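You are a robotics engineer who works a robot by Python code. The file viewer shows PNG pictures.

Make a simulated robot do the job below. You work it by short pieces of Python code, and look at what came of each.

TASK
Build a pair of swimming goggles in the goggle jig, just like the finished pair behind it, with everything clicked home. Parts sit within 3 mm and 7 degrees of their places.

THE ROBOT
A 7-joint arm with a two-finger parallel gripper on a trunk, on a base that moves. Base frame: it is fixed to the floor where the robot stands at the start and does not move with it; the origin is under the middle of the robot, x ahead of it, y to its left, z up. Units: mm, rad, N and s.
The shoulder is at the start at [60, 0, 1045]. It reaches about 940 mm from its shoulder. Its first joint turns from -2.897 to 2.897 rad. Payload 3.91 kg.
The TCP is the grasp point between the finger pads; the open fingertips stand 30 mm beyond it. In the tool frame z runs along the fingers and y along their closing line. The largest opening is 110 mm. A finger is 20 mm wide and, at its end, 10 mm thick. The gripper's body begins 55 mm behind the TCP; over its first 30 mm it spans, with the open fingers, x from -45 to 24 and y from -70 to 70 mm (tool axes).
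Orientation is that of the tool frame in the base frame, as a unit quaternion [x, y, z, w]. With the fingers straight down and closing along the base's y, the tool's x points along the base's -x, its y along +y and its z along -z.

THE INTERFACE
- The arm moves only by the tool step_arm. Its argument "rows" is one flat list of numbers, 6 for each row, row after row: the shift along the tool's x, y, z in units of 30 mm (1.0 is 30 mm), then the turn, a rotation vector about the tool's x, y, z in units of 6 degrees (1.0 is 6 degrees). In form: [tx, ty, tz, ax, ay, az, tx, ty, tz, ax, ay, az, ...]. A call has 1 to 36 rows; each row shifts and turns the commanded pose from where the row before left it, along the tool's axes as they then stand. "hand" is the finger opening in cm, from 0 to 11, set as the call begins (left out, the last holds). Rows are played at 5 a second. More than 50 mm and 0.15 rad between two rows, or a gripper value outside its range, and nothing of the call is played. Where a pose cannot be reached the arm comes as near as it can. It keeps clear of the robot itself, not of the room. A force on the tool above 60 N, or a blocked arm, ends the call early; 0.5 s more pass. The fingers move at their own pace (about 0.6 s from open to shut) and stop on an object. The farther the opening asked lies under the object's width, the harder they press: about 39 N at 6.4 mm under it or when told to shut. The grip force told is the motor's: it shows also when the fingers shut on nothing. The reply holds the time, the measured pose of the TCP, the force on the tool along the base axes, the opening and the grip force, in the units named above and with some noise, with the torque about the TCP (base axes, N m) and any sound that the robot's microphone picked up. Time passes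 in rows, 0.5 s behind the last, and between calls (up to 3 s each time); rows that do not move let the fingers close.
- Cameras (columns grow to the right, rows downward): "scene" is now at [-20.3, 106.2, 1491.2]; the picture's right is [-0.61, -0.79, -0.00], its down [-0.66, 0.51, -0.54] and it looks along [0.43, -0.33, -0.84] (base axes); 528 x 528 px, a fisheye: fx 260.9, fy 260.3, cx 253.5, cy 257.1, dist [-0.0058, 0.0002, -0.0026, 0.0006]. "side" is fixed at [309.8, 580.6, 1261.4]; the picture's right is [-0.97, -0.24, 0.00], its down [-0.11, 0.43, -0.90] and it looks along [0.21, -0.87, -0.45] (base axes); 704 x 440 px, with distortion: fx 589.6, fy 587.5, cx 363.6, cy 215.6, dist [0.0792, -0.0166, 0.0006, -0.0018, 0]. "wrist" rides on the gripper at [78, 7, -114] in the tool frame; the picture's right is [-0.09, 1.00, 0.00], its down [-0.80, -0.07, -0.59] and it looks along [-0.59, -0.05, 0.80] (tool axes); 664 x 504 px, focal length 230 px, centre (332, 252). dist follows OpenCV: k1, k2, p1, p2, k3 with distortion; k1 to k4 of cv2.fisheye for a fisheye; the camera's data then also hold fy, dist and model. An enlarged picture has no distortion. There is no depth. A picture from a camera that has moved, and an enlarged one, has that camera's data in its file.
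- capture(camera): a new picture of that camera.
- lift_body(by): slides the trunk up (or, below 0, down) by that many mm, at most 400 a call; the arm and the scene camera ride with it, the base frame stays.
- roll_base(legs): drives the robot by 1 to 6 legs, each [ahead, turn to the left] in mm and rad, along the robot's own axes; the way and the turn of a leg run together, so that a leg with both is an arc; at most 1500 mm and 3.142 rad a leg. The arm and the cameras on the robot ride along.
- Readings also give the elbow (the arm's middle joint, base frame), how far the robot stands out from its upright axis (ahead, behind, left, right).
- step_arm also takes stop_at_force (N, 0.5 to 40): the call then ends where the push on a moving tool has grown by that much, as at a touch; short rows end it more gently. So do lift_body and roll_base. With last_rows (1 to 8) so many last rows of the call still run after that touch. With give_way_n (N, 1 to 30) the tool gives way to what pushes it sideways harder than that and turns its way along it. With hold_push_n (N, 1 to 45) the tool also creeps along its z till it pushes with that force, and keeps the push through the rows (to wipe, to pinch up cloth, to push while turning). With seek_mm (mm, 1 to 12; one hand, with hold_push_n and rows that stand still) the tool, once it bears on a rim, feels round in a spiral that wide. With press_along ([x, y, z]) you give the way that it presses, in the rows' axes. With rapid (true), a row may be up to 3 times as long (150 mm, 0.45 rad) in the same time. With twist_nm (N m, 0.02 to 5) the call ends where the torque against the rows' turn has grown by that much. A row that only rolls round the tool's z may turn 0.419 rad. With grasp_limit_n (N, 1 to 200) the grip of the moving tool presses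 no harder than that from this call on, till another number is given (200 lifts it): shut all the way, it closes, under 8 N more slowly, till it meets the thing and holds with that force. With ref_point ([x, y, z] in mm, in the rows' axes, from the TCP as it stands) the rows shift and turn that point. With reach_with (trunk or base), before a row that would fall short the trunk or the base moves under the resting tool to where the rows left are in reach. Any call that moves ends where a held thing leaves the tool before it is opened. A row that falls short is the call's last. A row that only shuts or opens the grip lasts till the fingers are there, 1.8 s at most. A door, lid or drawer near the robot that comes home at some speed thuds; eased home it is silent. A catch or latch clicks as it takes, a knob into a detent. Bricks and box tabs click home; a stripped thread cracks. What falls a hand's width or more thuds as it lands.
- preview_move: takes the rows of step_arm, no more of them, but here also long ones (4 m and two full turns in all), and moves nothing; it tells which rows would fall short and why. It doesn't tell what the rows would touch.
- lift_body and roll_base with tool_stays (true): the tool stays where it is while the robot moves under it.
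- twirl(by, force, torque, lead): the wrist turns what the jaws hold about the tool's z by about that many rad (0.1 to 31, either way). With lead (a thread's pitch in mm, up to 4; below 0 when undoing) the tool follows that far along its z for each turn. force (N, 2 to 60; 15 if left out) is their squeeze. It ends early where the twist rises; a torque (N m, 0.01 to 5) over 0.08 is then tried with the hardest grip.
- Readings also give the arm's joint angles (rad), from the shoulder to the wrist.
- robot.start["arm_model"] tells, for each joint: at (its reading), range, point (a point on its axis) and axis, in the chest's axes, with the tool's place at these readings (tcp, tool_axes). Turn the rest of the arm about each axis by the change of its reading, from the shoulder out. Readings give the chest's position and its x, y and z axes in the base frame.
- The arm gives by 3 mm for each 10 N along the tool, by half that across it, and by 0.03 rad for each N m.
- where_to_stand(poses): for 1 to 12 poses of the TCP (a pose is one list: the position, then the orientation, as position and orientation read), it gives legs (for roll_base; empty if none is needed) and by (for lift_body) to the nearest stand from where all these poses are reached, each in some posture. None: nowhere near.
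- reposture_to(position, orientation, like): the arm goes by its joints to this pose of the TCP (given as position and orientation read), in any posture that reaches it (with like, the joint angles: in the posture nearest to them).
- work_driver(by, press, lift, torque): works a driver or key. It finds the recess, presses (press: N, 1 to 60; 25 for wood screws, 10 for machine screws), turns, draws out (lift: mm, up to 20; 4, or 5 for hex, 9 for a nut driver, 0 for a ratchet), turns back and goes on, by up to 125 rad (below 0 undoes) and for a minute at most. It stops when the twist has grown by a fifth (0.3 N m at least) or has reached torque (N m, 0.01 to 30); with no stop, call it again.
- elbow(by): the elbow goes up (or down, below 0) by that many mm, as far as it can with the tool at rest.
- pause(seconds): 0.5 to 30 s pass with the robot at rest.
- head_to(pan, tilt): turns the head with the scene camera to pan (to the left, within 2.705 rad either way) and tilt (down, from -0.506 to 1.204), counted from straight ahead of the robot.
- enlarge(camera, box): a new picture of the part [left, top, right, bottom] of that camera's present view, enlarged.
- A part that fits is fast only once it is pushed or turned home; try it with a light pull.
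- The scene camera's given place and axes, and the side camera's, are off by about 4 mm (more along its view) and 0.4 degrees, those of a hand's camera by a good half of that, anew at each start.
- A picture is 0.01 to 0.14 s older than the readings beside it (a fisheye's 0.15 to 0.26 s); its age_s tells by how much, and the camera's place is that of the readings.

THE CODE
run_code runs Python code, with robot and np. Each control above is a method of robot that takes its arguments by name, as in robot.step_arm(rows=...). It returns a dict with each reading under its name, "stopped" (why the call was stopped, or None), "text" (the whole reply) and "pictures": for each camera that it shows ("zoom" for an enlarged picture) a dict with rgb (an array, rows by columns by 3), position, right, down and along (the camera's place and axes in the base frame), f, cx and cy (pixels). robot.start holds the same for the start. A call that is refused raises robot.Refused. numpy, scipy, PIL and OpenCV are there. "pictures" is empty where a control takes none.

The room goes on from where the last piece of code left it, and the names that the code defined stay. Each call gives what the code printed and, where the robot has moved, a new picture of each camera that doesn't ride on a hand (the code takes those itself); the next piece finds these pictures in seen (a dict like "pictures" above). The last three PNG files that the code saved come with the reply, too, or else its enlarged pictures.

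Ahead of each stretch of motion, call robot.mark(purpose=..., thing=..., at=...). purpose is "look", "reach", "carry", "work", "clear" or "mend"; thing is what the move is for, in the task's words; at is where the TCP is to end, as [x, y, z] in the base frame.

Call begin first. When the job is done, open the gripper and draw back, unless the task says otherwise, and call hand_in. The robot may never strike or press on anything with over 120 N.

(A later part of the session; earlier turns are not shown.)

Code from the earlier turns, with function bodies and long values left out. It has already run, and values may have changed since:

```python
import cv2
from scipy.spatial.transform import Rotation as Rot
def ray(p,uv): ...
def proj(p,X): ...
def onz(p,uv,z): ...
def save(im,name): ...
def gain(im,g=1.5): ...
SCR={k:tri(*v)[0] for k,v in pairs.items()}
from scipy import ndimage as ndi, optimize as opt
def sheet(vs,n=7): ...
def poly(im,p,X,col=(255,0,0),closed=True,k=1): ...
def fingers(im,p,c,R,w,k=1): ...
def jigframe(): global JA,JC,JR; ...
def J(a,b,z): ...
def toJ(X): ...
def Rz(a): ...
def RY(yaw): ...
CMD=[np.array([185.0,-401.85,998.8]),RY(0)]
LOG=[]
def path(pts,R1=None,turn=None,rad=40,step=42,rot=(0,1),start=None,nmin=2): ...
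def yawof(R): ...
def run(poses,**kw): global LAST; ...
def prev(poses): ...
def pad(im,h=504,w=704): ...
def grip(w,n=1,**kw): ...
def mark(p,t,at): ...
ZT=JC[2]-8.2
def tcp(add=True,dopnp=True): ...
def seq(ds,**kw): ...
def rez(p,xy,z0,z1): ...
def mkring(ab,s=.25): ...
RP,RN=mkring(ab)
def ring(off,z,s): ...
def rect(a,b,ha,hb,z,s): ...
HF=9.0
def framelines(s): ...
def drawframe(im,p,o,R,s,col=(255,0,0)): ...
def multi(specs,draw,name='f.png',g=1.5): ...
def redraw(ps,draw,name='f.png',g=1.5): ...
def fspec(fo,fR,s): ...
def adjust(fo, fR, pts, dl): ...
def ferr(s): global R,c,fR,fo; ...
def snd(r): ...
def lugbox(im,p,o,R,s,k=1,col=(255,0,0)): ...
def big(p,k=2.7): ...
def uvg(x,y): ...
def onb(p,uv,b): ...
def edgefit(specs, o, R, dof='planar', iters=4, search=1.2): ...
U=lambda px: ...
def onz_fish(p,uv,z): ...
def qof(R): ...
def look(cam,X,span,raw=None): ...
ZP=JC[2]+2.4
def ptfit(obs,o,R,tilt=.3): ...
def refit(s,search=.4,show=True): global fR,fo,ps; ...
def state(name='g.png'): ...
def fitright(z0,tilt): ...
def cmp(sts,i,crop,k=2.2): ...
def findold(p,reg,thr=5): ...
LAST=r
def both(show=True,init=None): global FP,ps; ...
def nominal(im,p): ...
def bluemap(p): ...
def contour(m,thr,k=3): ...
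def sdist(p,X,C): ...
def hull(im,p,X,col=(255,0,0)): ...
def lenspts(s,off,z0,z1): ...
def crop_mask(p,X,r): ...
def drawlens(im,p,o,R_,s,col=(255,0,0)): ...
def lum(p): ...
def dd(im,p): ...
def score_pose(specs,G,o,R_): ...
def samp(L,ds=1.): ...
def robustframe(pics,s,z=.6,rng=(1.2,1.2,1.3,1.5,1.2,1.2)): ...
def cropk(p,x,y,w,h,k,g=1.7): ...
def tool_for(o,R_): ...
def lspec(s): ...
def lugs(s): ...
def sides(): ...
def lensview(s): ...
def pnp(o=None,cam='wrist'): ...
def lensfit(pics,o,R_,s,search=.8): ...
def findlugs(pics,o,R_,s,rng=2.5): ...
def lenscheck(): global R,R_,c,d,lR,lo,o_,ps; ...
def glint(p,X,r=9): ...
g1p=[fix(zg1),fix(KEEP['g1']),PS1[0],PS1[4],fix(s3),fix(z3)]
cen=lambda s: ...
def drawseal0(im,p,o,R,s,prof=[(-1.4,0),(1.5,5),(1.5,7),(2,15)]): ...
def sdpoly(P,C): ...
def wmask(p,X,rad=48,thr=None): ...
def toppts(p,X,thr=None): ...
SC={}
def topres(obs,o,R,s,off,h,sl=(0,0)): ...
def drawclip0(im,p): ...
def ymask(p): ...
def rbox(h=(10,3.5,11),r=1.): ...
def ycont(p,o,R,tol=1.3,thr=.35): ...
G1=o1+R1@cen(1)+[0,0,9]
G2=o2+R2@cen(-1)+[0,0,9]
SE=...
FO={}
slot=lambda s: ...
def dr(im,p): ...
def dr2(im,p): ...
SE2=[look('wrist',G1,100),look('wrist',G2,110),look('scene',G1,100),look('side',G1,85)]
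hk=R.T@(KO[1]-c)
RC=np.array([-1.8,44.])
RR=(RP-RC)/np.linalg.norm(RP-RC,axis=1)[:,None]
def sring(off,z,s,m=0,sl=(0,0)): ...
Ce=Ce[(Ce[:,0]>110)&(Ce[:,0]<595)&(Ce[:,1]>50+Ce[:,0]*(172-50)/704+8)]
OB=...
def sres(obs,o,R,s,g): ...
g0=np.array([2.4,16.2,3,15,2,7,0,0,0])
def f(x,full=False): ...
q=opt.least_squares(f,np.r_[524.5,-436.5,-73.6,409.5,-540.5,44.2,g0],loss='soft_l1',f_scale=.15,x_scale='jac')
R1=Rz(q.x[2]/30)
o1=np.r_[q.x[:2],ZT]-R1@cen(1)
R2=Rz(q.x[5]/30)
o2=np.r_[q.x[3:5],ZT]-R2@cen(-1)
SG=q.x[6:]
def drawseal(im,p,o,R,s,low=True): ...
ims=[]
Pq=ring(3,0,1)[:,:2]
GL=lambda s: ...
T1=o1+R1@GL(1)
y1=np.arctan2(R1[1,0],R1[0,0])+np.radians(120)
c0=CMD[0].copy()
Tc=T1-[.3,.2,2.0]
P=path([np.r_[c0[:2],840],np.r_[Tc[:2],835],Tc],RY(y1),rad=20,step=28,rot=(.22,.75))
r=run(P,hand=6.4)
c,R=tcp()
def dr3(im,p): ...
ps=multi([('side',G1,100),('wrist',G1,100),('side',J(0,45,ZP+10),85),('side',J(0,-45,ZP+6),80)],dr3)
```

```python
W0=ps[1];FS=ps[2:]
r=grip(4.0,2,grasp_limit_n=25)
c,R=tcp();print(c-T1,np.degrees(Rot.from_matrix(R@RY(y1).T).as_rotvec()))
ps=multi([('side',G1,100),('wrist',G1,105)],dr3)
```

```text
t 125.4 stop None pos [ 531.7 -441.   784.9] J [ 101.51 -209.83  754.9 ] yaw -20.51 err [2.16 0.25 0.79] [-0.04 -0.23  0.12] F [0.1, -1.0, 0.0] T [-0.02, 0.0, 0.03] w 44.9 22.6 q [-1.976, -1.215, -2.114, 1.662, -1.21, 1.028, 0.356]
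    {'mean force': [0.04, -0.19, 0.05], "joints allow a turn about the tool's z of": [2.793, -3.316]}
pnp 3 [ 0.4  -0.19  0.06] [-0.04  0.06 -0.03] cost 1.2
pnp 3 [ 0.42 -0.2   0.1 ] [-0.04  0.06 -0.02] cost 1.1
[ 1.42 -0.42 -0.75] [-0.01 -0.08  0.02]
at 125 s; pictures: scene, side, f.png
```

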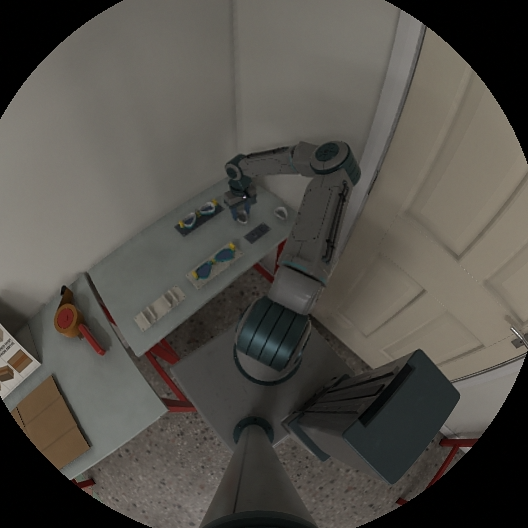

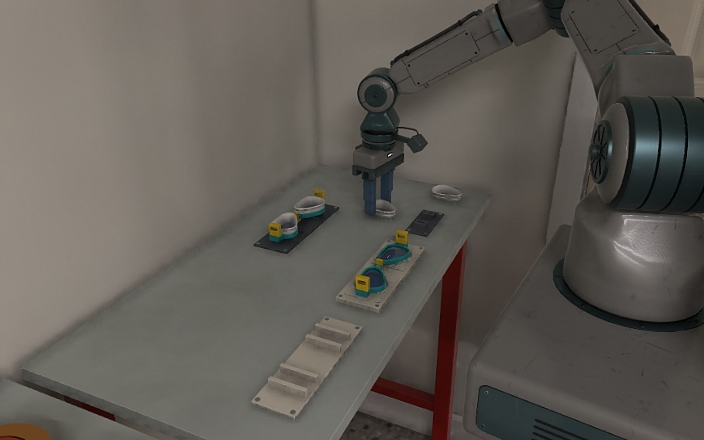

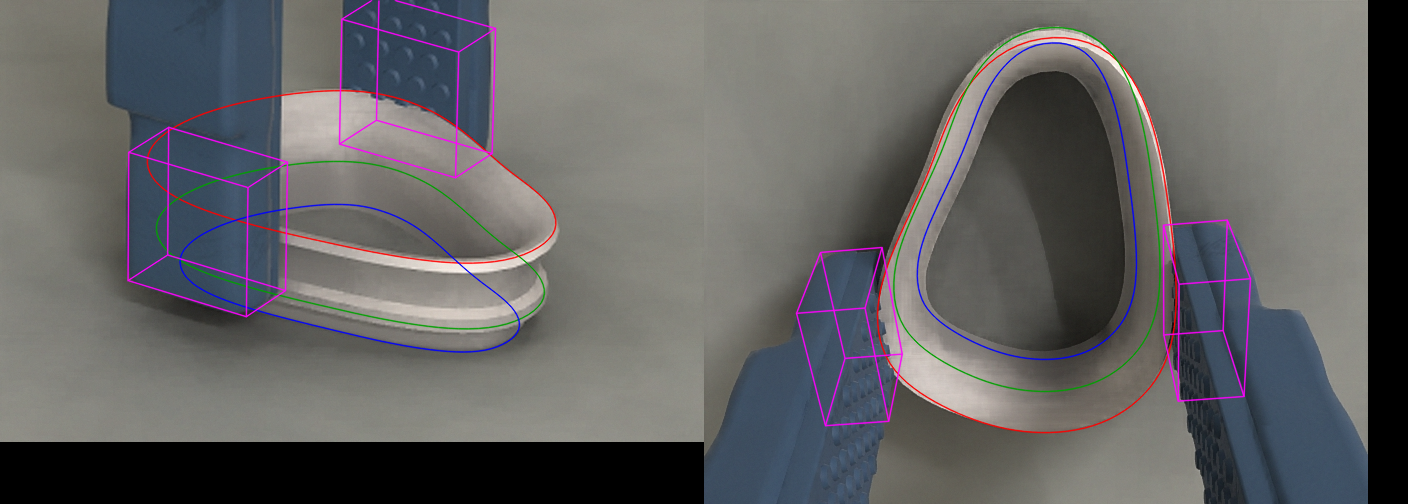

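```python
stop_=lambda s:[sring(2.9,16,s,SG[6])]
o1b,R1b=edgefit([(ps[1],stop_(1)),(ps[0],stop_(1))],o1,R1,search=.9);print(o1b+R1b@cen(1)-o1-R1@cen(1),np.degrees(Rot.from_matrix(R1b@R1.T).as_rotvec()))
held=(R.T@(o1b-c),R.T@R1b);s=1
FO[-1]=edgefit([(FS[1],[ring(0,9,-1),ring(1.9,8.7,-1)])],*FO[-1],search=.4) and FO[-1]
print(toJ(FO[1][0]),toJ(FO[-1][0]))
FO[1]=(J(-.1,.3,ZP),JR@Rz(np.radians(-.6)))
T,Rt=tool_for(FO[1][0]+[0,0,4],FO[1][1]);print(toJ(T),np.degrees(yawof(Rt)))
mark('carry','left seal',T)
c0=CMD[0].copy();H=T+JR@[-.2,-1.6,6.5]
P=path([np.r_[c0[:2],832],np.r_[(T+JR@[0,-14,0])[:2],832],H],Rt,rad=25,step=24,rot=(.1,.8))
print([(toJ(p[0]-[0,0,37]).round(0),round(np.degrees(yawof(p[1])))) for p in P])
pv=prev(P)
```

```text
fit: n 266 inliers 195 at [  60.03 -178.89  748.61] rot [  -0.     -0.   -128.96]
[-0.04  0.15  0.  ] [0.   0.   0.52]
fit: n 224 inliers 224 at [ -0.23   0.62 759.21] rot [0.  0.  0.7]
[ -0.36   0.63 759.21] [  0.25   0.22 759.21]
[ -0.98  52.13 799.95] 107.7628670878399
[(array([  99., -210.,  748.]), -21), (array([  99., -210.,  752.]), -21), (array([  99., -210.,  759.]), -20), (array([  99., -210.,  768.]), -18), (array([  99., -210.,  780.]), -12), (array([  96., -202.,  791.]), -4), (array([  90., -187.,  795.]), 5), (array([  84., -171.,  795.]), 13), (array([  77., -156.,  795.]), 21), (array([  71., -140.,  795.]), 29), (array([  65., -124.,  795.]), 38), (array([  58., -108.,  795.]), 46), (array([ 52., -93., 795.]), 54), (array([ 46., -77., 795.]), 63), (array([ 39., -61., 795.]), 71), (array([ 33., -45., 795.]), 79), (array([ 26., -30., 795.]), 88), (array([ 20., -14., 795.]), 96), (array([ 14.,   2., 795.]), 103), (array([  7.,  17., 795.]), 107), (array([  2.,  31., 793.]), 108), (array([ -0.,  40., 788.]), 108), (array([ -1.,  45.,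 780.]), 108), (array([ -1.,  48., 774.]), 108), (array([ -1.,  50., 771.]), 108), (array([ -1.,  51., 769.]), 108)]
every row is in reach
at 125 s; pictures: scene, side
```

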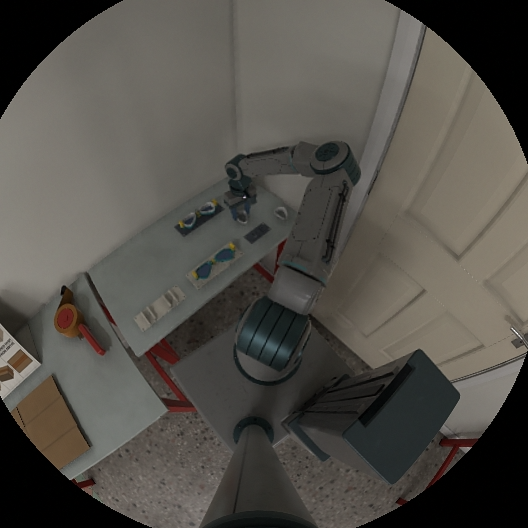

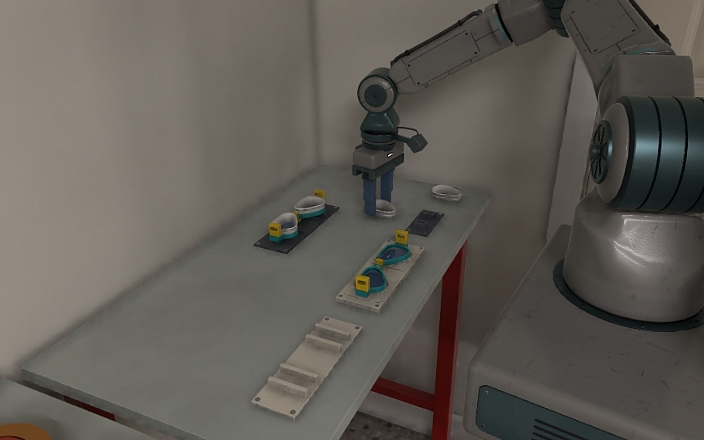

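```python
r=run(P)
c,R=tcp();so,sR=c+R@held[0],R@held[1]
print('seal centre',toJ(so+sR@cen(1))-toJ(FO[1][0]+FO[1][1]@cen(1)),np.degrees(Rot.from_matrix(FO[1][1].T@sR).as_rotvec()))
def dr4(im,p):
    drawseal(im,p,so,sR,s);drawframe(im,p,*FO[s],s,(255,0,255))
ps=multi([('side',J(0,45,ZP+14),90),('wrist',J(0,42,ZP+14),110),('scene',J(0,45,ZP+14),100),('wrist',J(5,10,ZP+9),55)],dr4)
```

```text
t 131.0 stop None pos [ 481.9 -165.7  807.4] J [ -0.56  50.66 777.4 ] yaw 107.66 err [0.63 0.   0.95] [-0.2  -0.28 -0.1 ] F [-0.5, -0.7, 0.6] T [-0.02, 0.0, 0.0] w 44.9 22.8 q [-2.079, -1.201, -1.888, 2.358, -1.52, 1.089, -0.955]
    {"joints allow a turn about the tool's z of": [4.014, -1.92]}
no screws
no screws
seal centre [-0.54 -1.97 12.39] [-0.15 -0.25 -0.13]
at 131 s; pictures: scene, side, f.png
```

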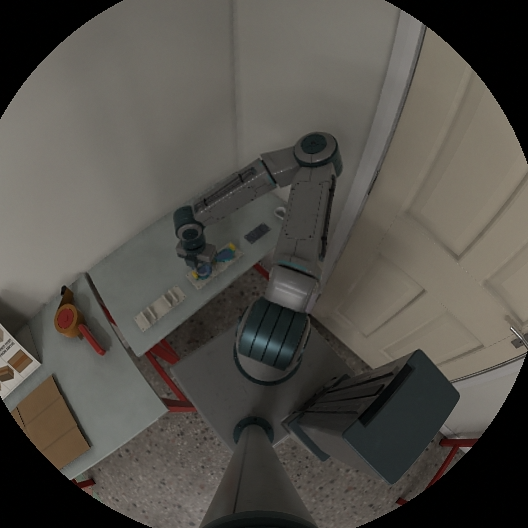

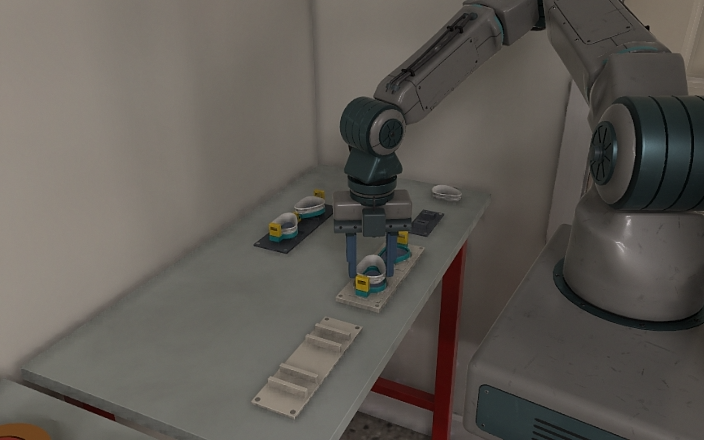

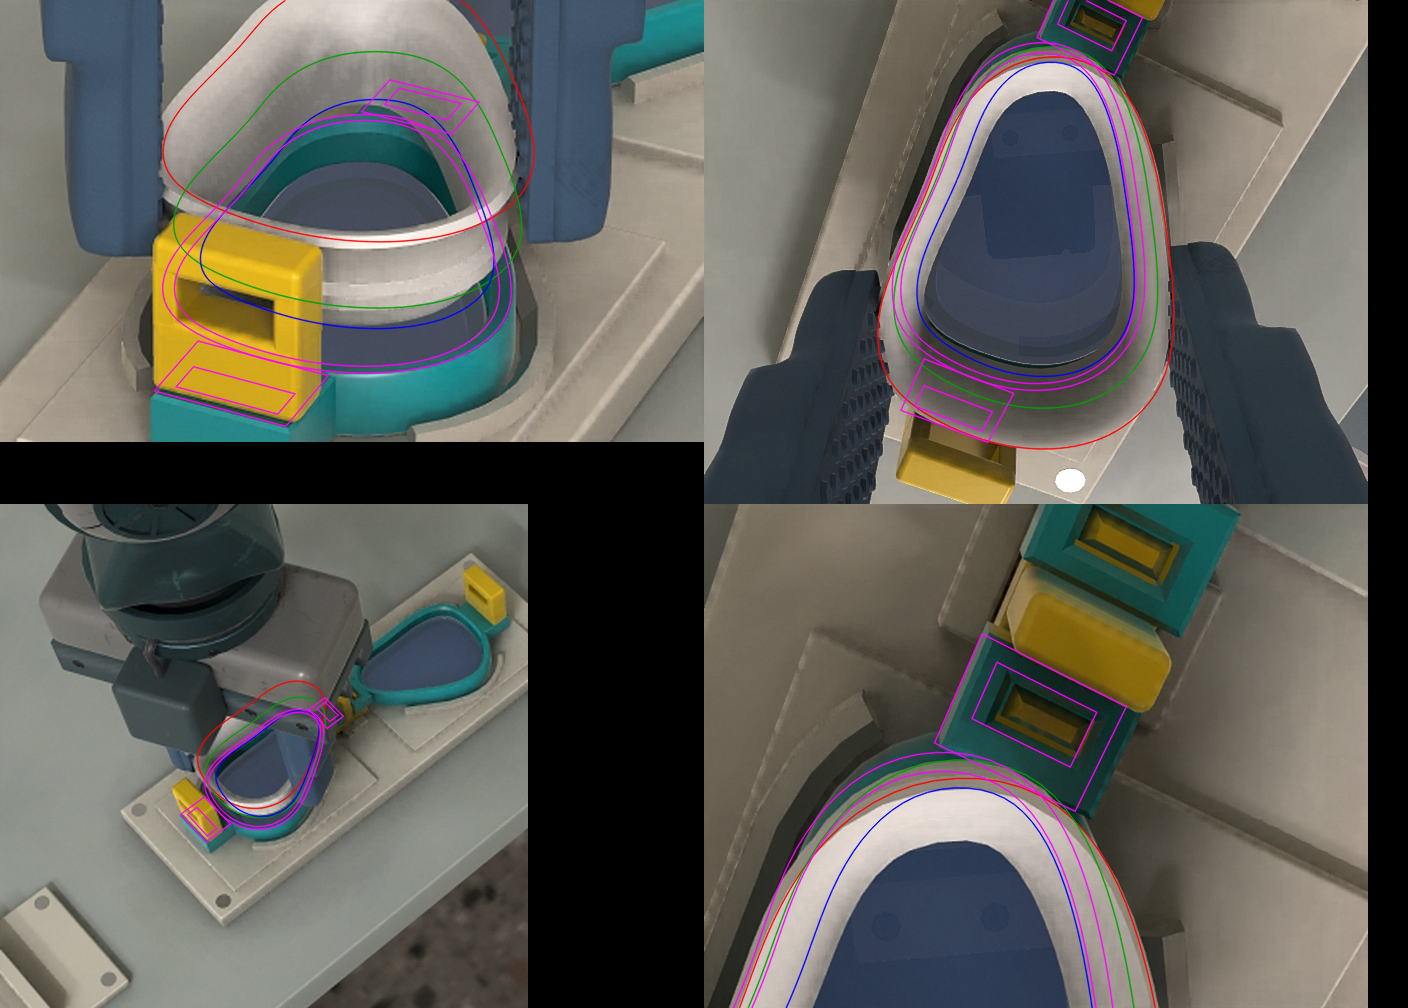

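```python
wp=[look('wrist',J(6,0,ZP+9),50),look('wrist',J(0,-45,ZP+9),110),look('wrist',J(0,80,ZP+25),50)]
sl_=lambda s:[rect(6.6,7,4.53,2.33,HF,s),rect(6.6,7.8,6.53,4.5,HF,s)]
clipc=lambda s:FO[s][0]+FO[s][1]@np.array([-.4,s*79.44,9.3])
def shiftpic(p,d):
    q=dict(p);q['position']=p['position']+JR@np.array(d,float);return q
def chk(d,pics,sidep,name='f.png'):
    ims=[]
    for p in pics:
        if p is None: continue
        q=shiftpic(p,d);im=gain(p['rgb'],2).copy()
        for t in(1,-1): drawframe(im,q,*FO[t],t,(255,0,255));hull(im,q,rbox((10,4,11))@FO[t][1].T+clipc(t))
        for X in SCR.values() if isinstance(SCR,dict) else SCR:
            poly(im,q,np.array(X)+np.c_[3*np.cos(np.arange(12)*np.pi/6),3*np.sin(np.arange(12)*np.pi/6),np.zeros(12)])
        ims.append(pad(im))
    im=gain(sidep['rgb'],1.5).copy();D=JR@np.array(d,float);drawseal(im,sidep,so+D,sR,s);fingers(im,sidep,c+D,R,LAST['width']);ims.append(pad(im))
    save(sheet(ims,2),name)
sp=look('side',J(0,45,ZP+20),100)
chk((1.15,0,0),wp,sp)
```

```text
at 131 s; pictures: f.png
```

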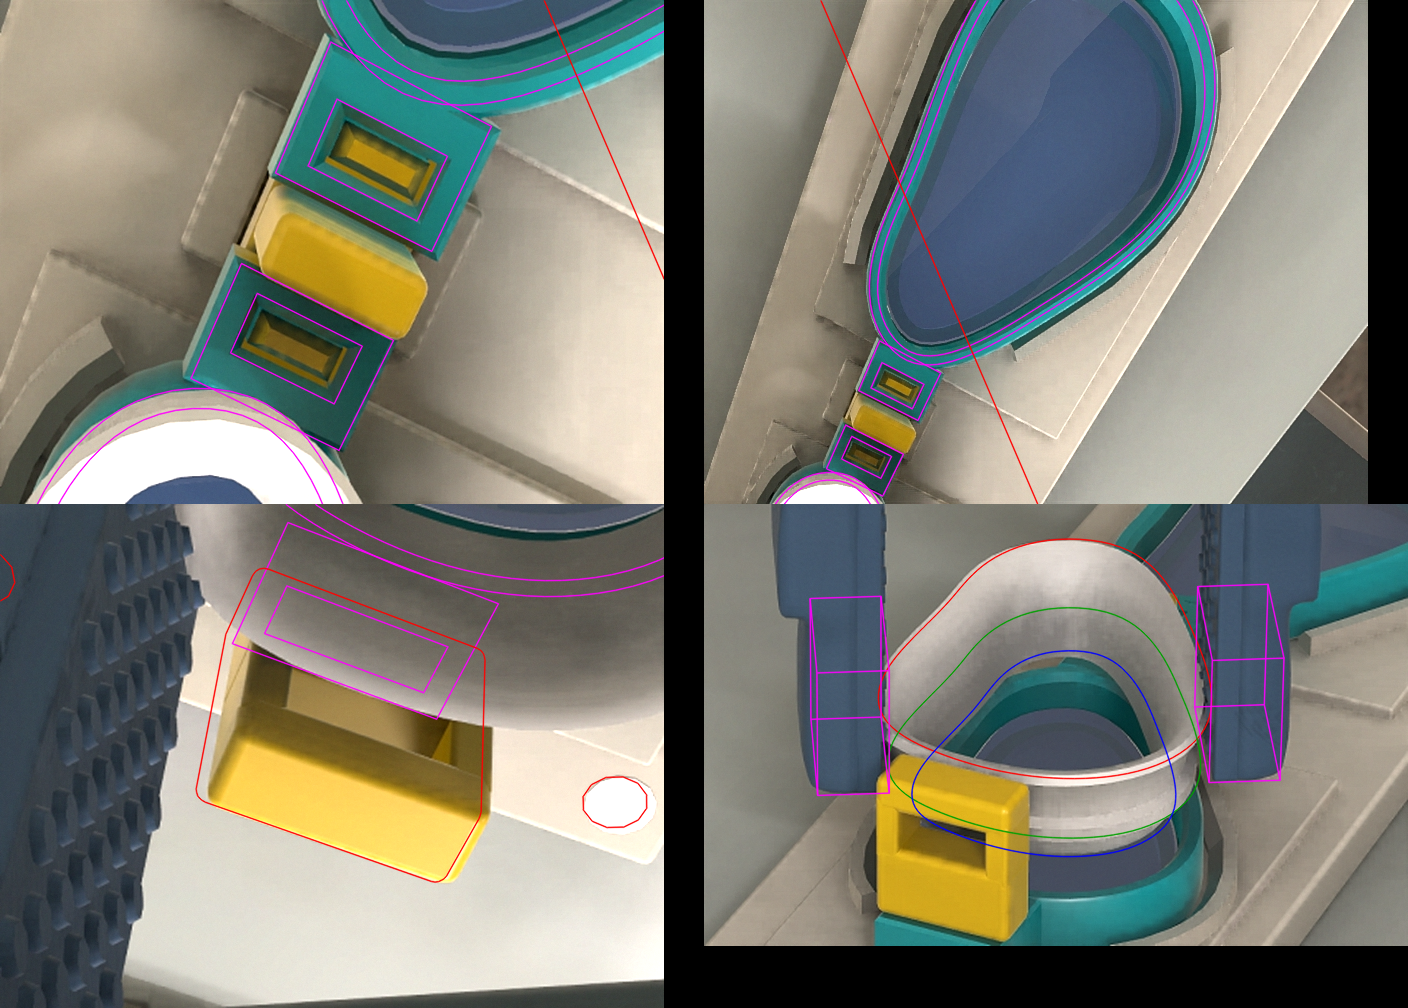

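```python
mark('work','left seal',T)
CMD[1]=CMD[1].copy()
c1=CMD[0].copy();P=[];Rn=Rz(np.radians(.5))@CMD[1]
for d in [(-.9,2.0,-.8),(0,0,-1.6),(0,0,-3),(0,0,-3),(0,0,-3),(0,0,-3)]:
    c1=c1+JR@np.array(d,float);P.append((c1.copy(),Rn))
r=run(P,stop_at_force=14)
print(snd(r))
c,R=tcp();so,sR=c+R@held[0],R@held[1]
print('seal centre',toJ(so+sR@cen(1))-toJ(FO[1][0]+FO[1][1]@cen(1)),np.degrees(Rot.from_matrix(FO[1][1].T@sR).as_rotvec()))
ps=multi([('side',J(0,50,ZP+12),80),('wrist',J(0,42,ZP+14),110),('side',J(210,-42,772),85),('wrist',J(5,15,ZP+9),55)],lambda im,p:None)
```

```text
t 132.9 stop stopped in row 6: the force on the tool changed by as much as was asked; the commanded pose now lies on the row's line, as far along as the tool got pos [ 481.9 -163.4  801.1] J [ -1.01  52.91 771.1 ] yaw 108.23 err [1.13 0.16 9.05] [-0.35  0.11 -0.03] F [0.6, -2.1, 0.7] T [-0.02, 0.01, 0.01] w 44.9 22.8 q [-2.114, -1.157, -1.944, 2.358, -1.52, 1.028, -0.949]
    {"joints allow a turn about the tool's z of": [4.189, -1.92], 'heard': 'snap', 'stopped in row 6': "the force on the tool changed by as much as was asked; the commanded pose now lies on the row's line, as far along as the tool got"}
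['heard: snap', "stopped in row 6: the force on the tool changed by as much as was asked; the commanded pose now lies on the row's line, as far along as the tool got"]
no screws
no screws
seal centre [-2.16 -1.02  5.13] [-0.44 -0.14  0.47]
at 133 s; pictures: scene, side, f.png
```

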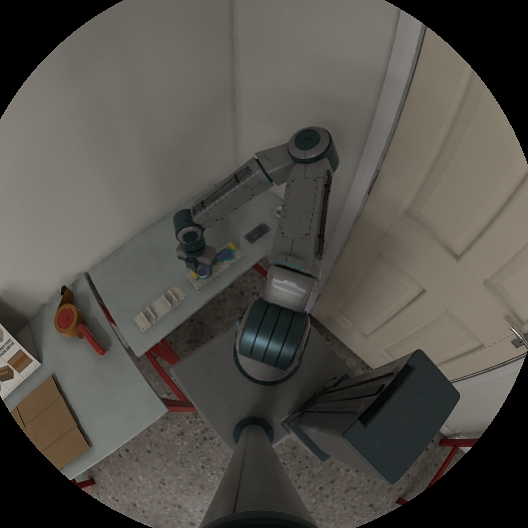

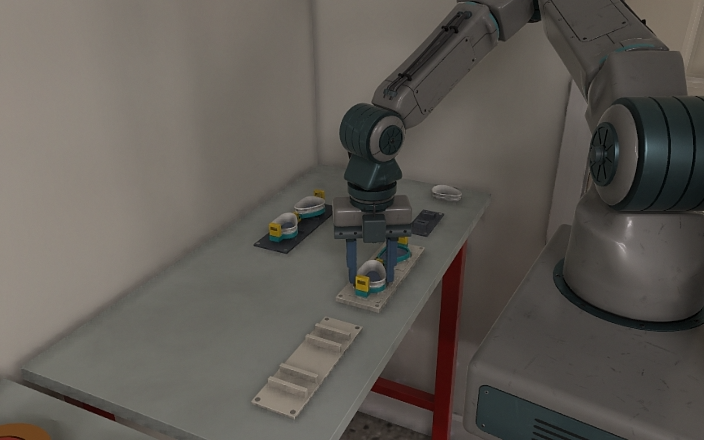

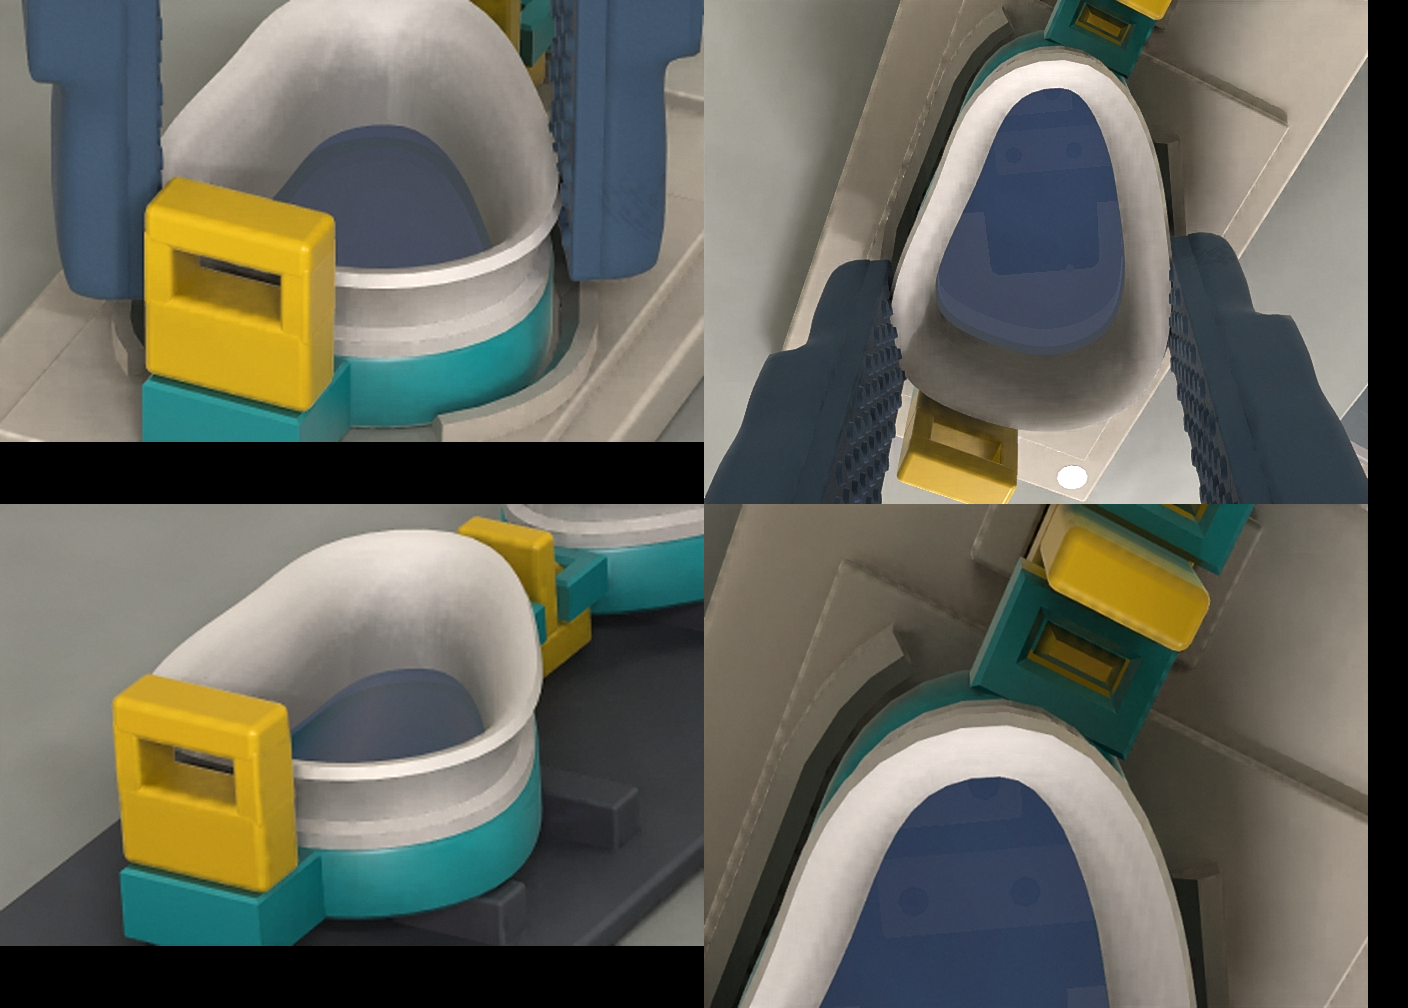

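```python
CMD[0][2]=799.
drf=lambda im,p:[drawframe(im,p,*FO[t],t) for t in(1,-1)]
A=[look('side',J(0,60,ZP+9),70),look('side',J(0,-60,ZP+9),80)]
r=seq([(0,0,1.5),(0,0,1.3)],stop_at_force=4)
B=[look('side',J(0,60,ZP+9),70),look('side',J(0,-60,ZP+9),80)]
ims=[]
for p in A+B:
    im=gain(p['rgb'],1.5).copy();drf(im,p);ims.append(pad(im))
save(sheet(ims,2),'f.png')
```

```text
t 133.7 stop None pos [ 481.8 -163.1  804. ] J [ -1.16  53.19 774.  ] yaw 108.23 err [1.03 0.46 2.2 ] [-0.32 -0.05 -0.03] F [0.1, -0.2, -0.4] T [0.03, -0.01, -0.04] w 44.9 23.3 q [-2.11, -1.154, -1.937, 2.358, -1.513, 1.03, -0.953]
    {"joints allow a turn about the tool's z of": [4.014, -1.92]}
at 134 s; pictures: scene, side, f.png
```

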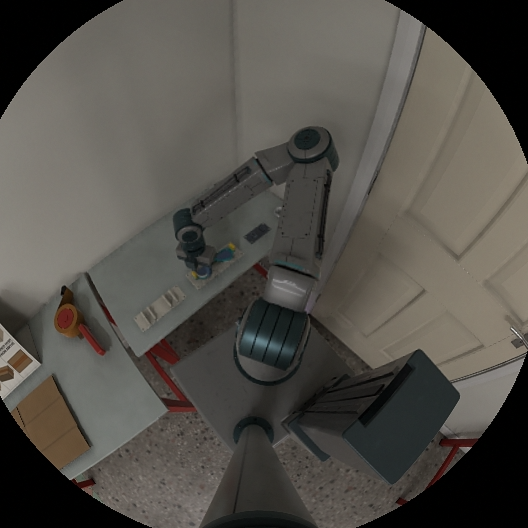

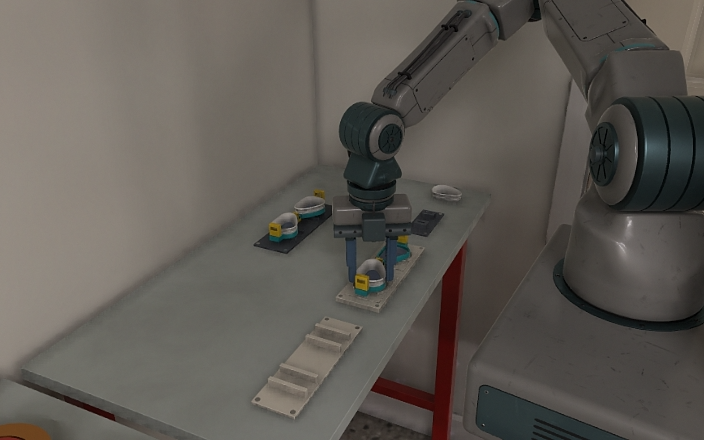

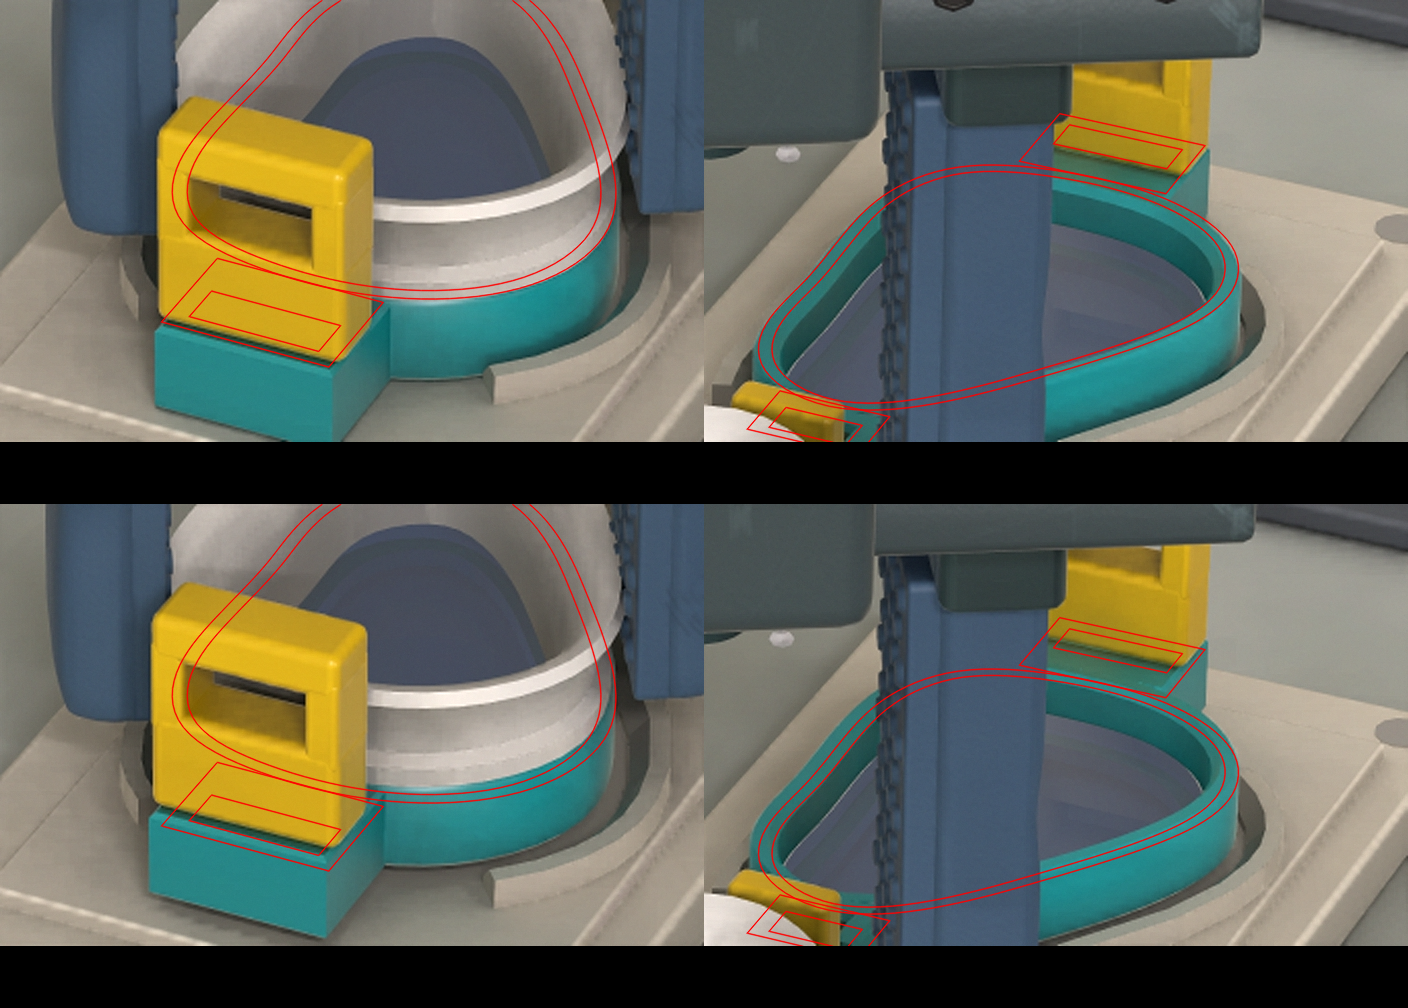

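```python
r=seq([(-.5,0,-1.8),(0,0,-1.7)])
mark('clear','left seal',CMD[0]+[0,0,35])
r=grip(6.4,1,grasp_limit_n=200)
for l in LOG:
    p_=toJ(np.array(l['position']))
    if p_[1]<-150: print(l['time'],p_.round(0),toJ(np.array(l['elbow'])).round(0),l['joint angles'])
print('now',toJ(np.array(LAST['elbow'])),{k:v for k,v in LAST.items() if k not in('pictures','text')})
T2=o2+R2@GL(-1);y2=np.arctan2(R2[1,0],R2[0,0])+np.radians(60);print(toJ(T2),np.degrees(y2))
ims=[]
for p in [look('scene',J(-100,-400,750),700),look('side',J(100,-400,800),700),look('scene',J(-400,-425,0),900),SE[3]]:
    im=gain(p['rgb'],1.7).copy()
    for z,col in((ZT,(255,0,0)),(0,(0,0,255))):
        X=np.array([J(a,-425,z) for a in np.linspace(-700,320,60)]);X=X[(X-p['position'])@p['along']>60]
        if len(X)>1: poly(im,p,X,col,False)
    ims.append(pad(im))
save(sheet(ims,2),'f.png')
```

```text
t 134.3 stop None pos [ 480.1 -162.6  802.1] J [ -2.93  53.35 772.1 ] yaw 108.23 err [-0.18  0.87  3.8 ] [-0.48 -0.08 -0.03] F [0.5, -0.8, 2.8] T [-0.02, -0.03, 0.0] w 44.9 23.1 q [-2.115, -1.155, -1.943, 2.36, -1.522, 1.028, -0.944]
    {"joints allow a turn about the tool's z of": [4.189, -1.92]}
t 134.9 stop None pos [ 480.9 -162.7  800.8] J [ -2.12  53.41 770.8 ] yaw 108.23 err [0.62 0.77 2.5 ] [ 0.04  0.25 -0.03] F [-0.2, 0.4, -0.1] T [0.0, -0.01, 0.01] w 64.1 0.1 q [-2.114, -1.161, -1.944, 2.354, -1.515, 1.028, -0.955]
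    {'mean force': [0.52, -0.44, 1.31], "joints allow a turn about the tool's z of": [4.189, -1.92]}
34.4 [ 191. -274.  804.] [-140. -212. 1110.] [-2.164, -1.36, -2.068, 1.122, -1.143, 1.237, -1.613]
35.2 [ 191. -277.  784.] [-138. -215. 1099.] [-2.171, -1.391, -2.08, 1.103, -1.161, 1.216, -1.616]
36.1 [ 191. -278.  784.] [-138. -215. 1099.] [-2.171, -1.391, -2.08, 1.103, -1.161, 1.216, -1.618]
101.9 [  -0. -177.  841.] [-298. -227. 1225.] [-1.717, -1.033, -1.997, 2.046, -1.21, 0.99, 0.288]
103.0 [   1. -176.  799.] [-283. -238. 1203.] [-1.759, -1.094, -2.079, 2.04, -1.3, 0.935, 0.34]
103.6 [   1. -177.  800.] [-283. -238. 1203.] [-1.758, -1.094, -2.077, 2.04, -1.302, 0.937, 0.34]
114.5 [   2. -222.  800.] [-297. -245. 1193.] [-1.724, -1.127, -2.079, 1.932, -1.267, 0.974, 0.201]
115.0 [   2. -222.  800.] [-295. -243. 1194.] [-1.724, -1.127, -2.079, 1.932, -1.267, 0.974, 0.201]
124.0 [  99. -210.  786.] [-207. -232. 1160.] [-1.974, -1.215, -2.114, 1.663, -1.21, 1.028, 0.356]
125.4 [ 102. -210.  785.] [-208. -234. 1159.] [-1.976, -1.215, -2.114, 1.662, -1.21, 1.028, 0.356]
now [-163.53 -202.92 1183.  ] {'stopped': None, 'time': 134.9, 'position': [480.9, -162.7, 800.8], 'orientation': [0.81, -0.586, -0.002, 0.001], 'contact_force': [-0.2, 0.4, -0.1], 'mean force': [0.52, -0.44, 1.31], 'torque': [0.0, -0.01, 0.01], 'width': 64.1, 'finger_force': 0.1, 'joint angles': [-2.114, -1.161, -1.944, 2.354, -1.515, 1.028, -0.955], 'elbow': [273.0, -383.0, 1183.0], "joints allow a turn about the tool's z of": [4.189, -1.92], 'trunk travel left (down, up)': [-492.0, 118.0], 'robot x, y, heading': [99.0, -27.0, -0.299], 'stands out': [469.0, 253.0, 258.0, 365.0], 'chest position': [95.8, -29.6, 1046.2], 'chest axes': [[0.9559, -0.2936, 0.0], [0.2936, 0.9559, 0.0], [0.0, 0.0, 1.0]], 'head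 pan, tilt': [-0.66, 0.995]}
[   7.91 -332.75  786.11] 144.71233544772673
at 135 s; pictures: scene, side, f.png
```

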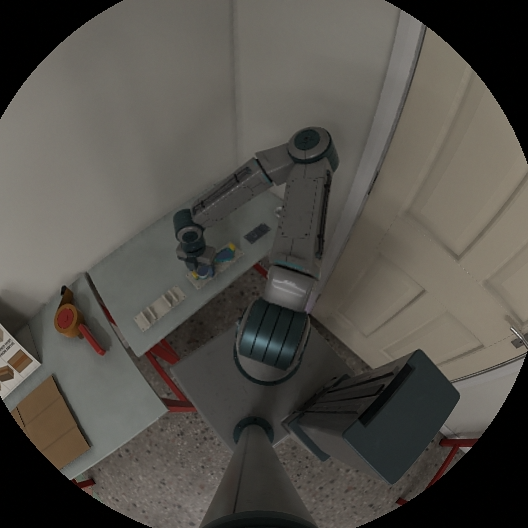

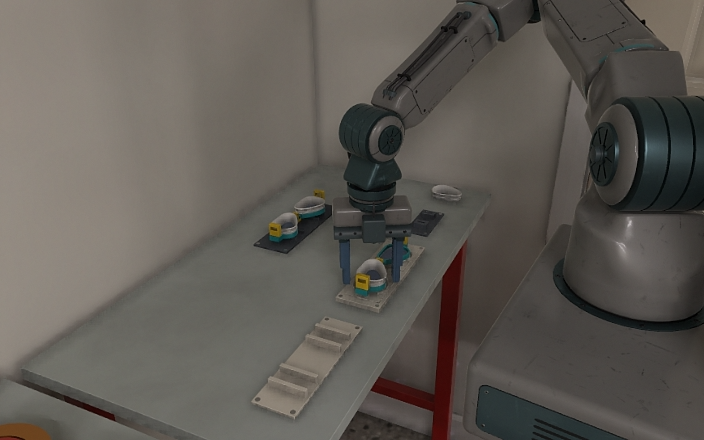

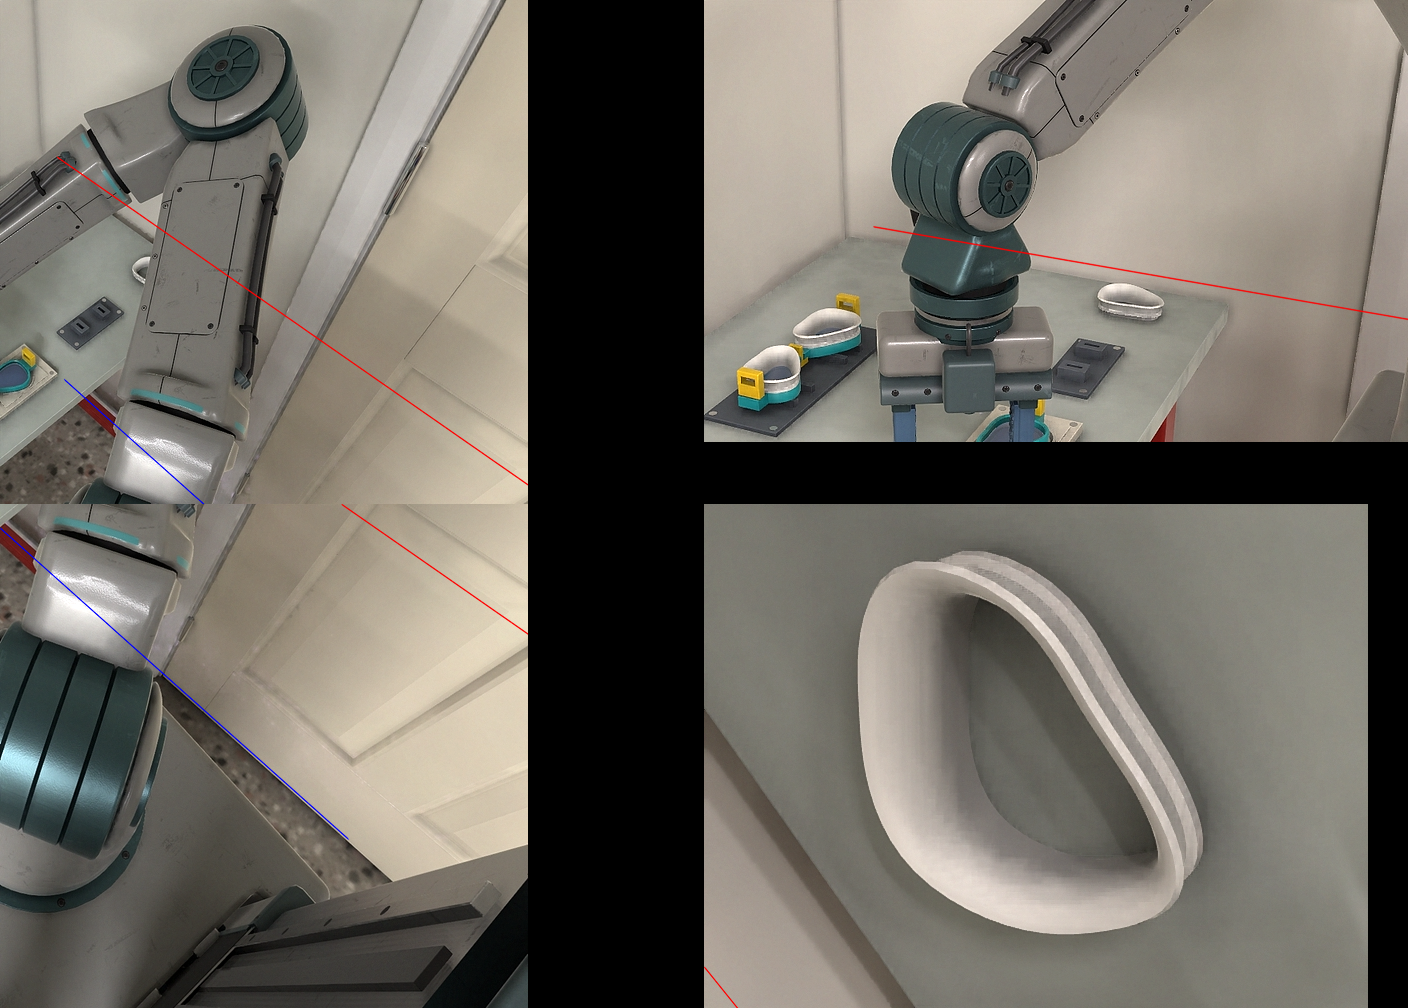

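```python
pa=look('scene',J(-100,-400,750),700);pb=look('side',J(100,-400,800),700)
def hray(p,uv):
    o_,d_=ray(p,uv);return o_[:2],d_[:2]/np.linalg.norm(d_[:2])
(a0,da),(b0,db)=hray(pa,(40,100)),hray(pb,(841-704,200));t=np.linalg.solve(np.c_[da,-db],b0-a0);print('corner',toJ(np.r_[a0+t[0]*da,0]))
print('table edge',toJ(onz(pb,(1225-704,303),ZT)),toJ(onz(SE[3],(0,207),ZT)))
GL2=np.array([-1.4,-51.2,37.3])
T2=o2+R2@GL2;y2=np.arctan2(R2[1,0],R2[0,0])-np.radians(112);print(toJ(T2),np.degrees(y2))
c0=CMD[0].copy();Tc=T2-[.6,.0,1.6]
P=path([np.r_[c0[:2],840],np.r_[(Tc+JR@[0,2,0])[:2],838],Tc],RY(y2),rad=22,step=30,rot=(.16,.7))
print([(toJ(p[0]-[0,0,30]).round(0),round(np.degrees(yawof(p[1])))) for p in P])
Tp=FO[-1][0]+FO[-1][1]@GL2+[0,0,4]
Q=path([Tc+[0,0,50],Tp+[0,0,35],Tp],RY(JA-np.radians(112)),start=P[-1])
pv=prev(P[::2]+Q)
```

```text
corner [ 358.66 -424.51    0.  ]
table edge [ -76.48 -388.07  748.61] [  -9.03 -390.14  748.61]
[   8.78 -333.36  785.91] -27.287664552273277
[(array([ -3.,  53., 769.]), 108), (array([ -3.,  53., 772.]), 108), (array([ -3.,  53., 777.]), 108), (array([ -3.,  53., 784.]), 108), (array([ -3.,  52., 792.]), 108), (array([ -2.,  49., 802.]), 108), (array([ -2.,  39., 809.]), 106), (array([ -2.,  25., 810.]), 101), (array([ -1.,   9., 810.]), 94), (array([ -1.,  -8., 810.]), 85), (array([ -0., -25., 810.]), 77), (array([  0., -43., 810.]), 69), (array([  1., -60., 809.]), 61), (array([  1., -77., 809.]), 53), (array([  2., -94., 809.]), 44), (array([   2., -111.,  809.]), 36), (array([   2., -128.,  809.]), 28), (array([   3., -146.,  809.]), 20), (array([   3., -163.,  809.]), 12), (array([   4., -180.,  809.]), 3), (array([   4., -197.,  809.]), -5), (array([   5., -214.,  809.]), -13), (array([   5., -231.,  809.]), -20), (array([   6.,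 -249.,  808.]), -25), (array([   6., -266.,  808.]), -27), (array([   7., -283.,  808.]), -27), (array([   7., -300.,  808.]), -27), (array([   8., -316.,  807.]), -27), (array([   8., -328.,  800.]), -27), (array([   8., -332.,  789.]), -27), (array([   8., -333.,  778.]), -27), (array([   8., -333.,  770.]), -27), (array([   8., -333.,  763.]), -27), (array([   8., -333.,  758.]), -27), (array([   8., -333.,  755.]), -27), (array([   8., -333.,  754.]), -27)]
every row is in reach
at 135 s; pictures: scene, side, 1779_zoom.png, 1781_zoom.png
```

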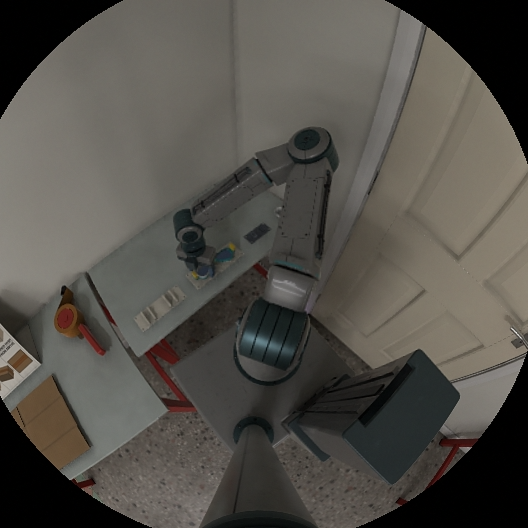

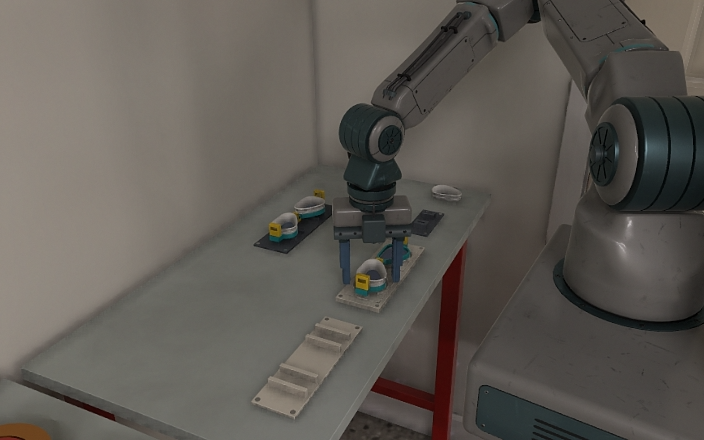

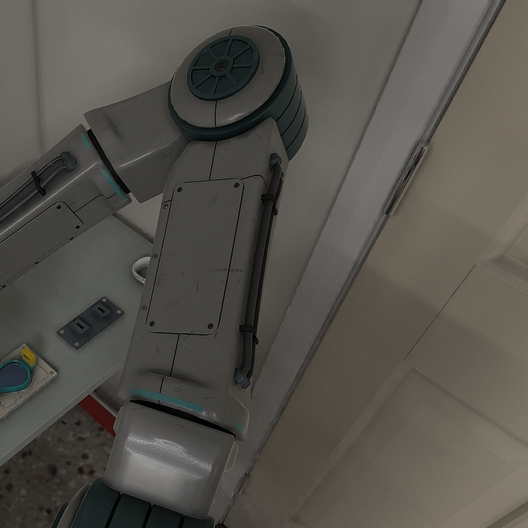

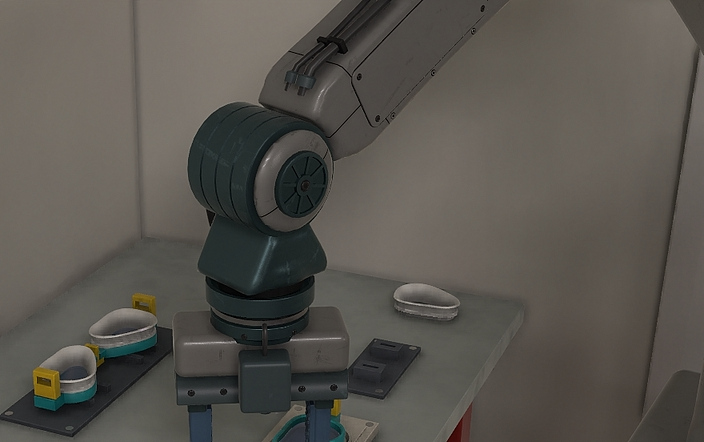

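```python
mark('reach','right seal',T2)
P=path([np.r_[c0[:2],840],np.r_[(Tc+JR@[0,2,0])[:2],838],Tc],RY(y2),rad=22,step=30,rot=(.14,.8))
print(len(P))
r=run(P)
print(toJ(np.array(r['elbow'])))
c,R=tcp();print(c-T2,np.degrees(Rot.from_matrix(R@RY(y2).T).as_rotvec()))
def dr3(im,p):
    drawseal(im,p,o2,R2,-1);fingers(im,p,c,R,LAST['width'])
    if p['cam']=='side':
        for t in(1,-1): drawframe(im,p,*FO[t],t)
ps=multi([('side',G2,100),('wrist',G2,105),('side',J(0,45,ZP+10),90),('side',J(0,-45,ZP+6),80)],dr3)
```

```text
30
t 141.2 stop None pos [ 416.9 -543.1  787. ] J [   8.6  -332.19  757.  ] yaw -27.07 err [0.65 1.19 2.69] [ 0.28 -0.3   0.22] F [-0.5, -0.2, -0.4] T [0.01, -0.01, 0.03] w 64.1 0.1 q [-1.759, -1.182, -2.194, 1.593, -1.11, 0.988, 0.117]
    {"joints allow a turn about the tool's z of": [2.967, -3.142]}
[-286.23 -254.2  1171.7 ]
pnp 3 [-0.4   0.02  0.2 ] [0.01 0.   0.09] cost 0.8
pnp 3 [-0.41  0.04  0.19] [0.01 0.   0.08] cost 0.8
[-0.54 -0.18  0.78] [ 0.23 -0.22  0.28]
at 141 s; pictures: scene, side, f.png
```

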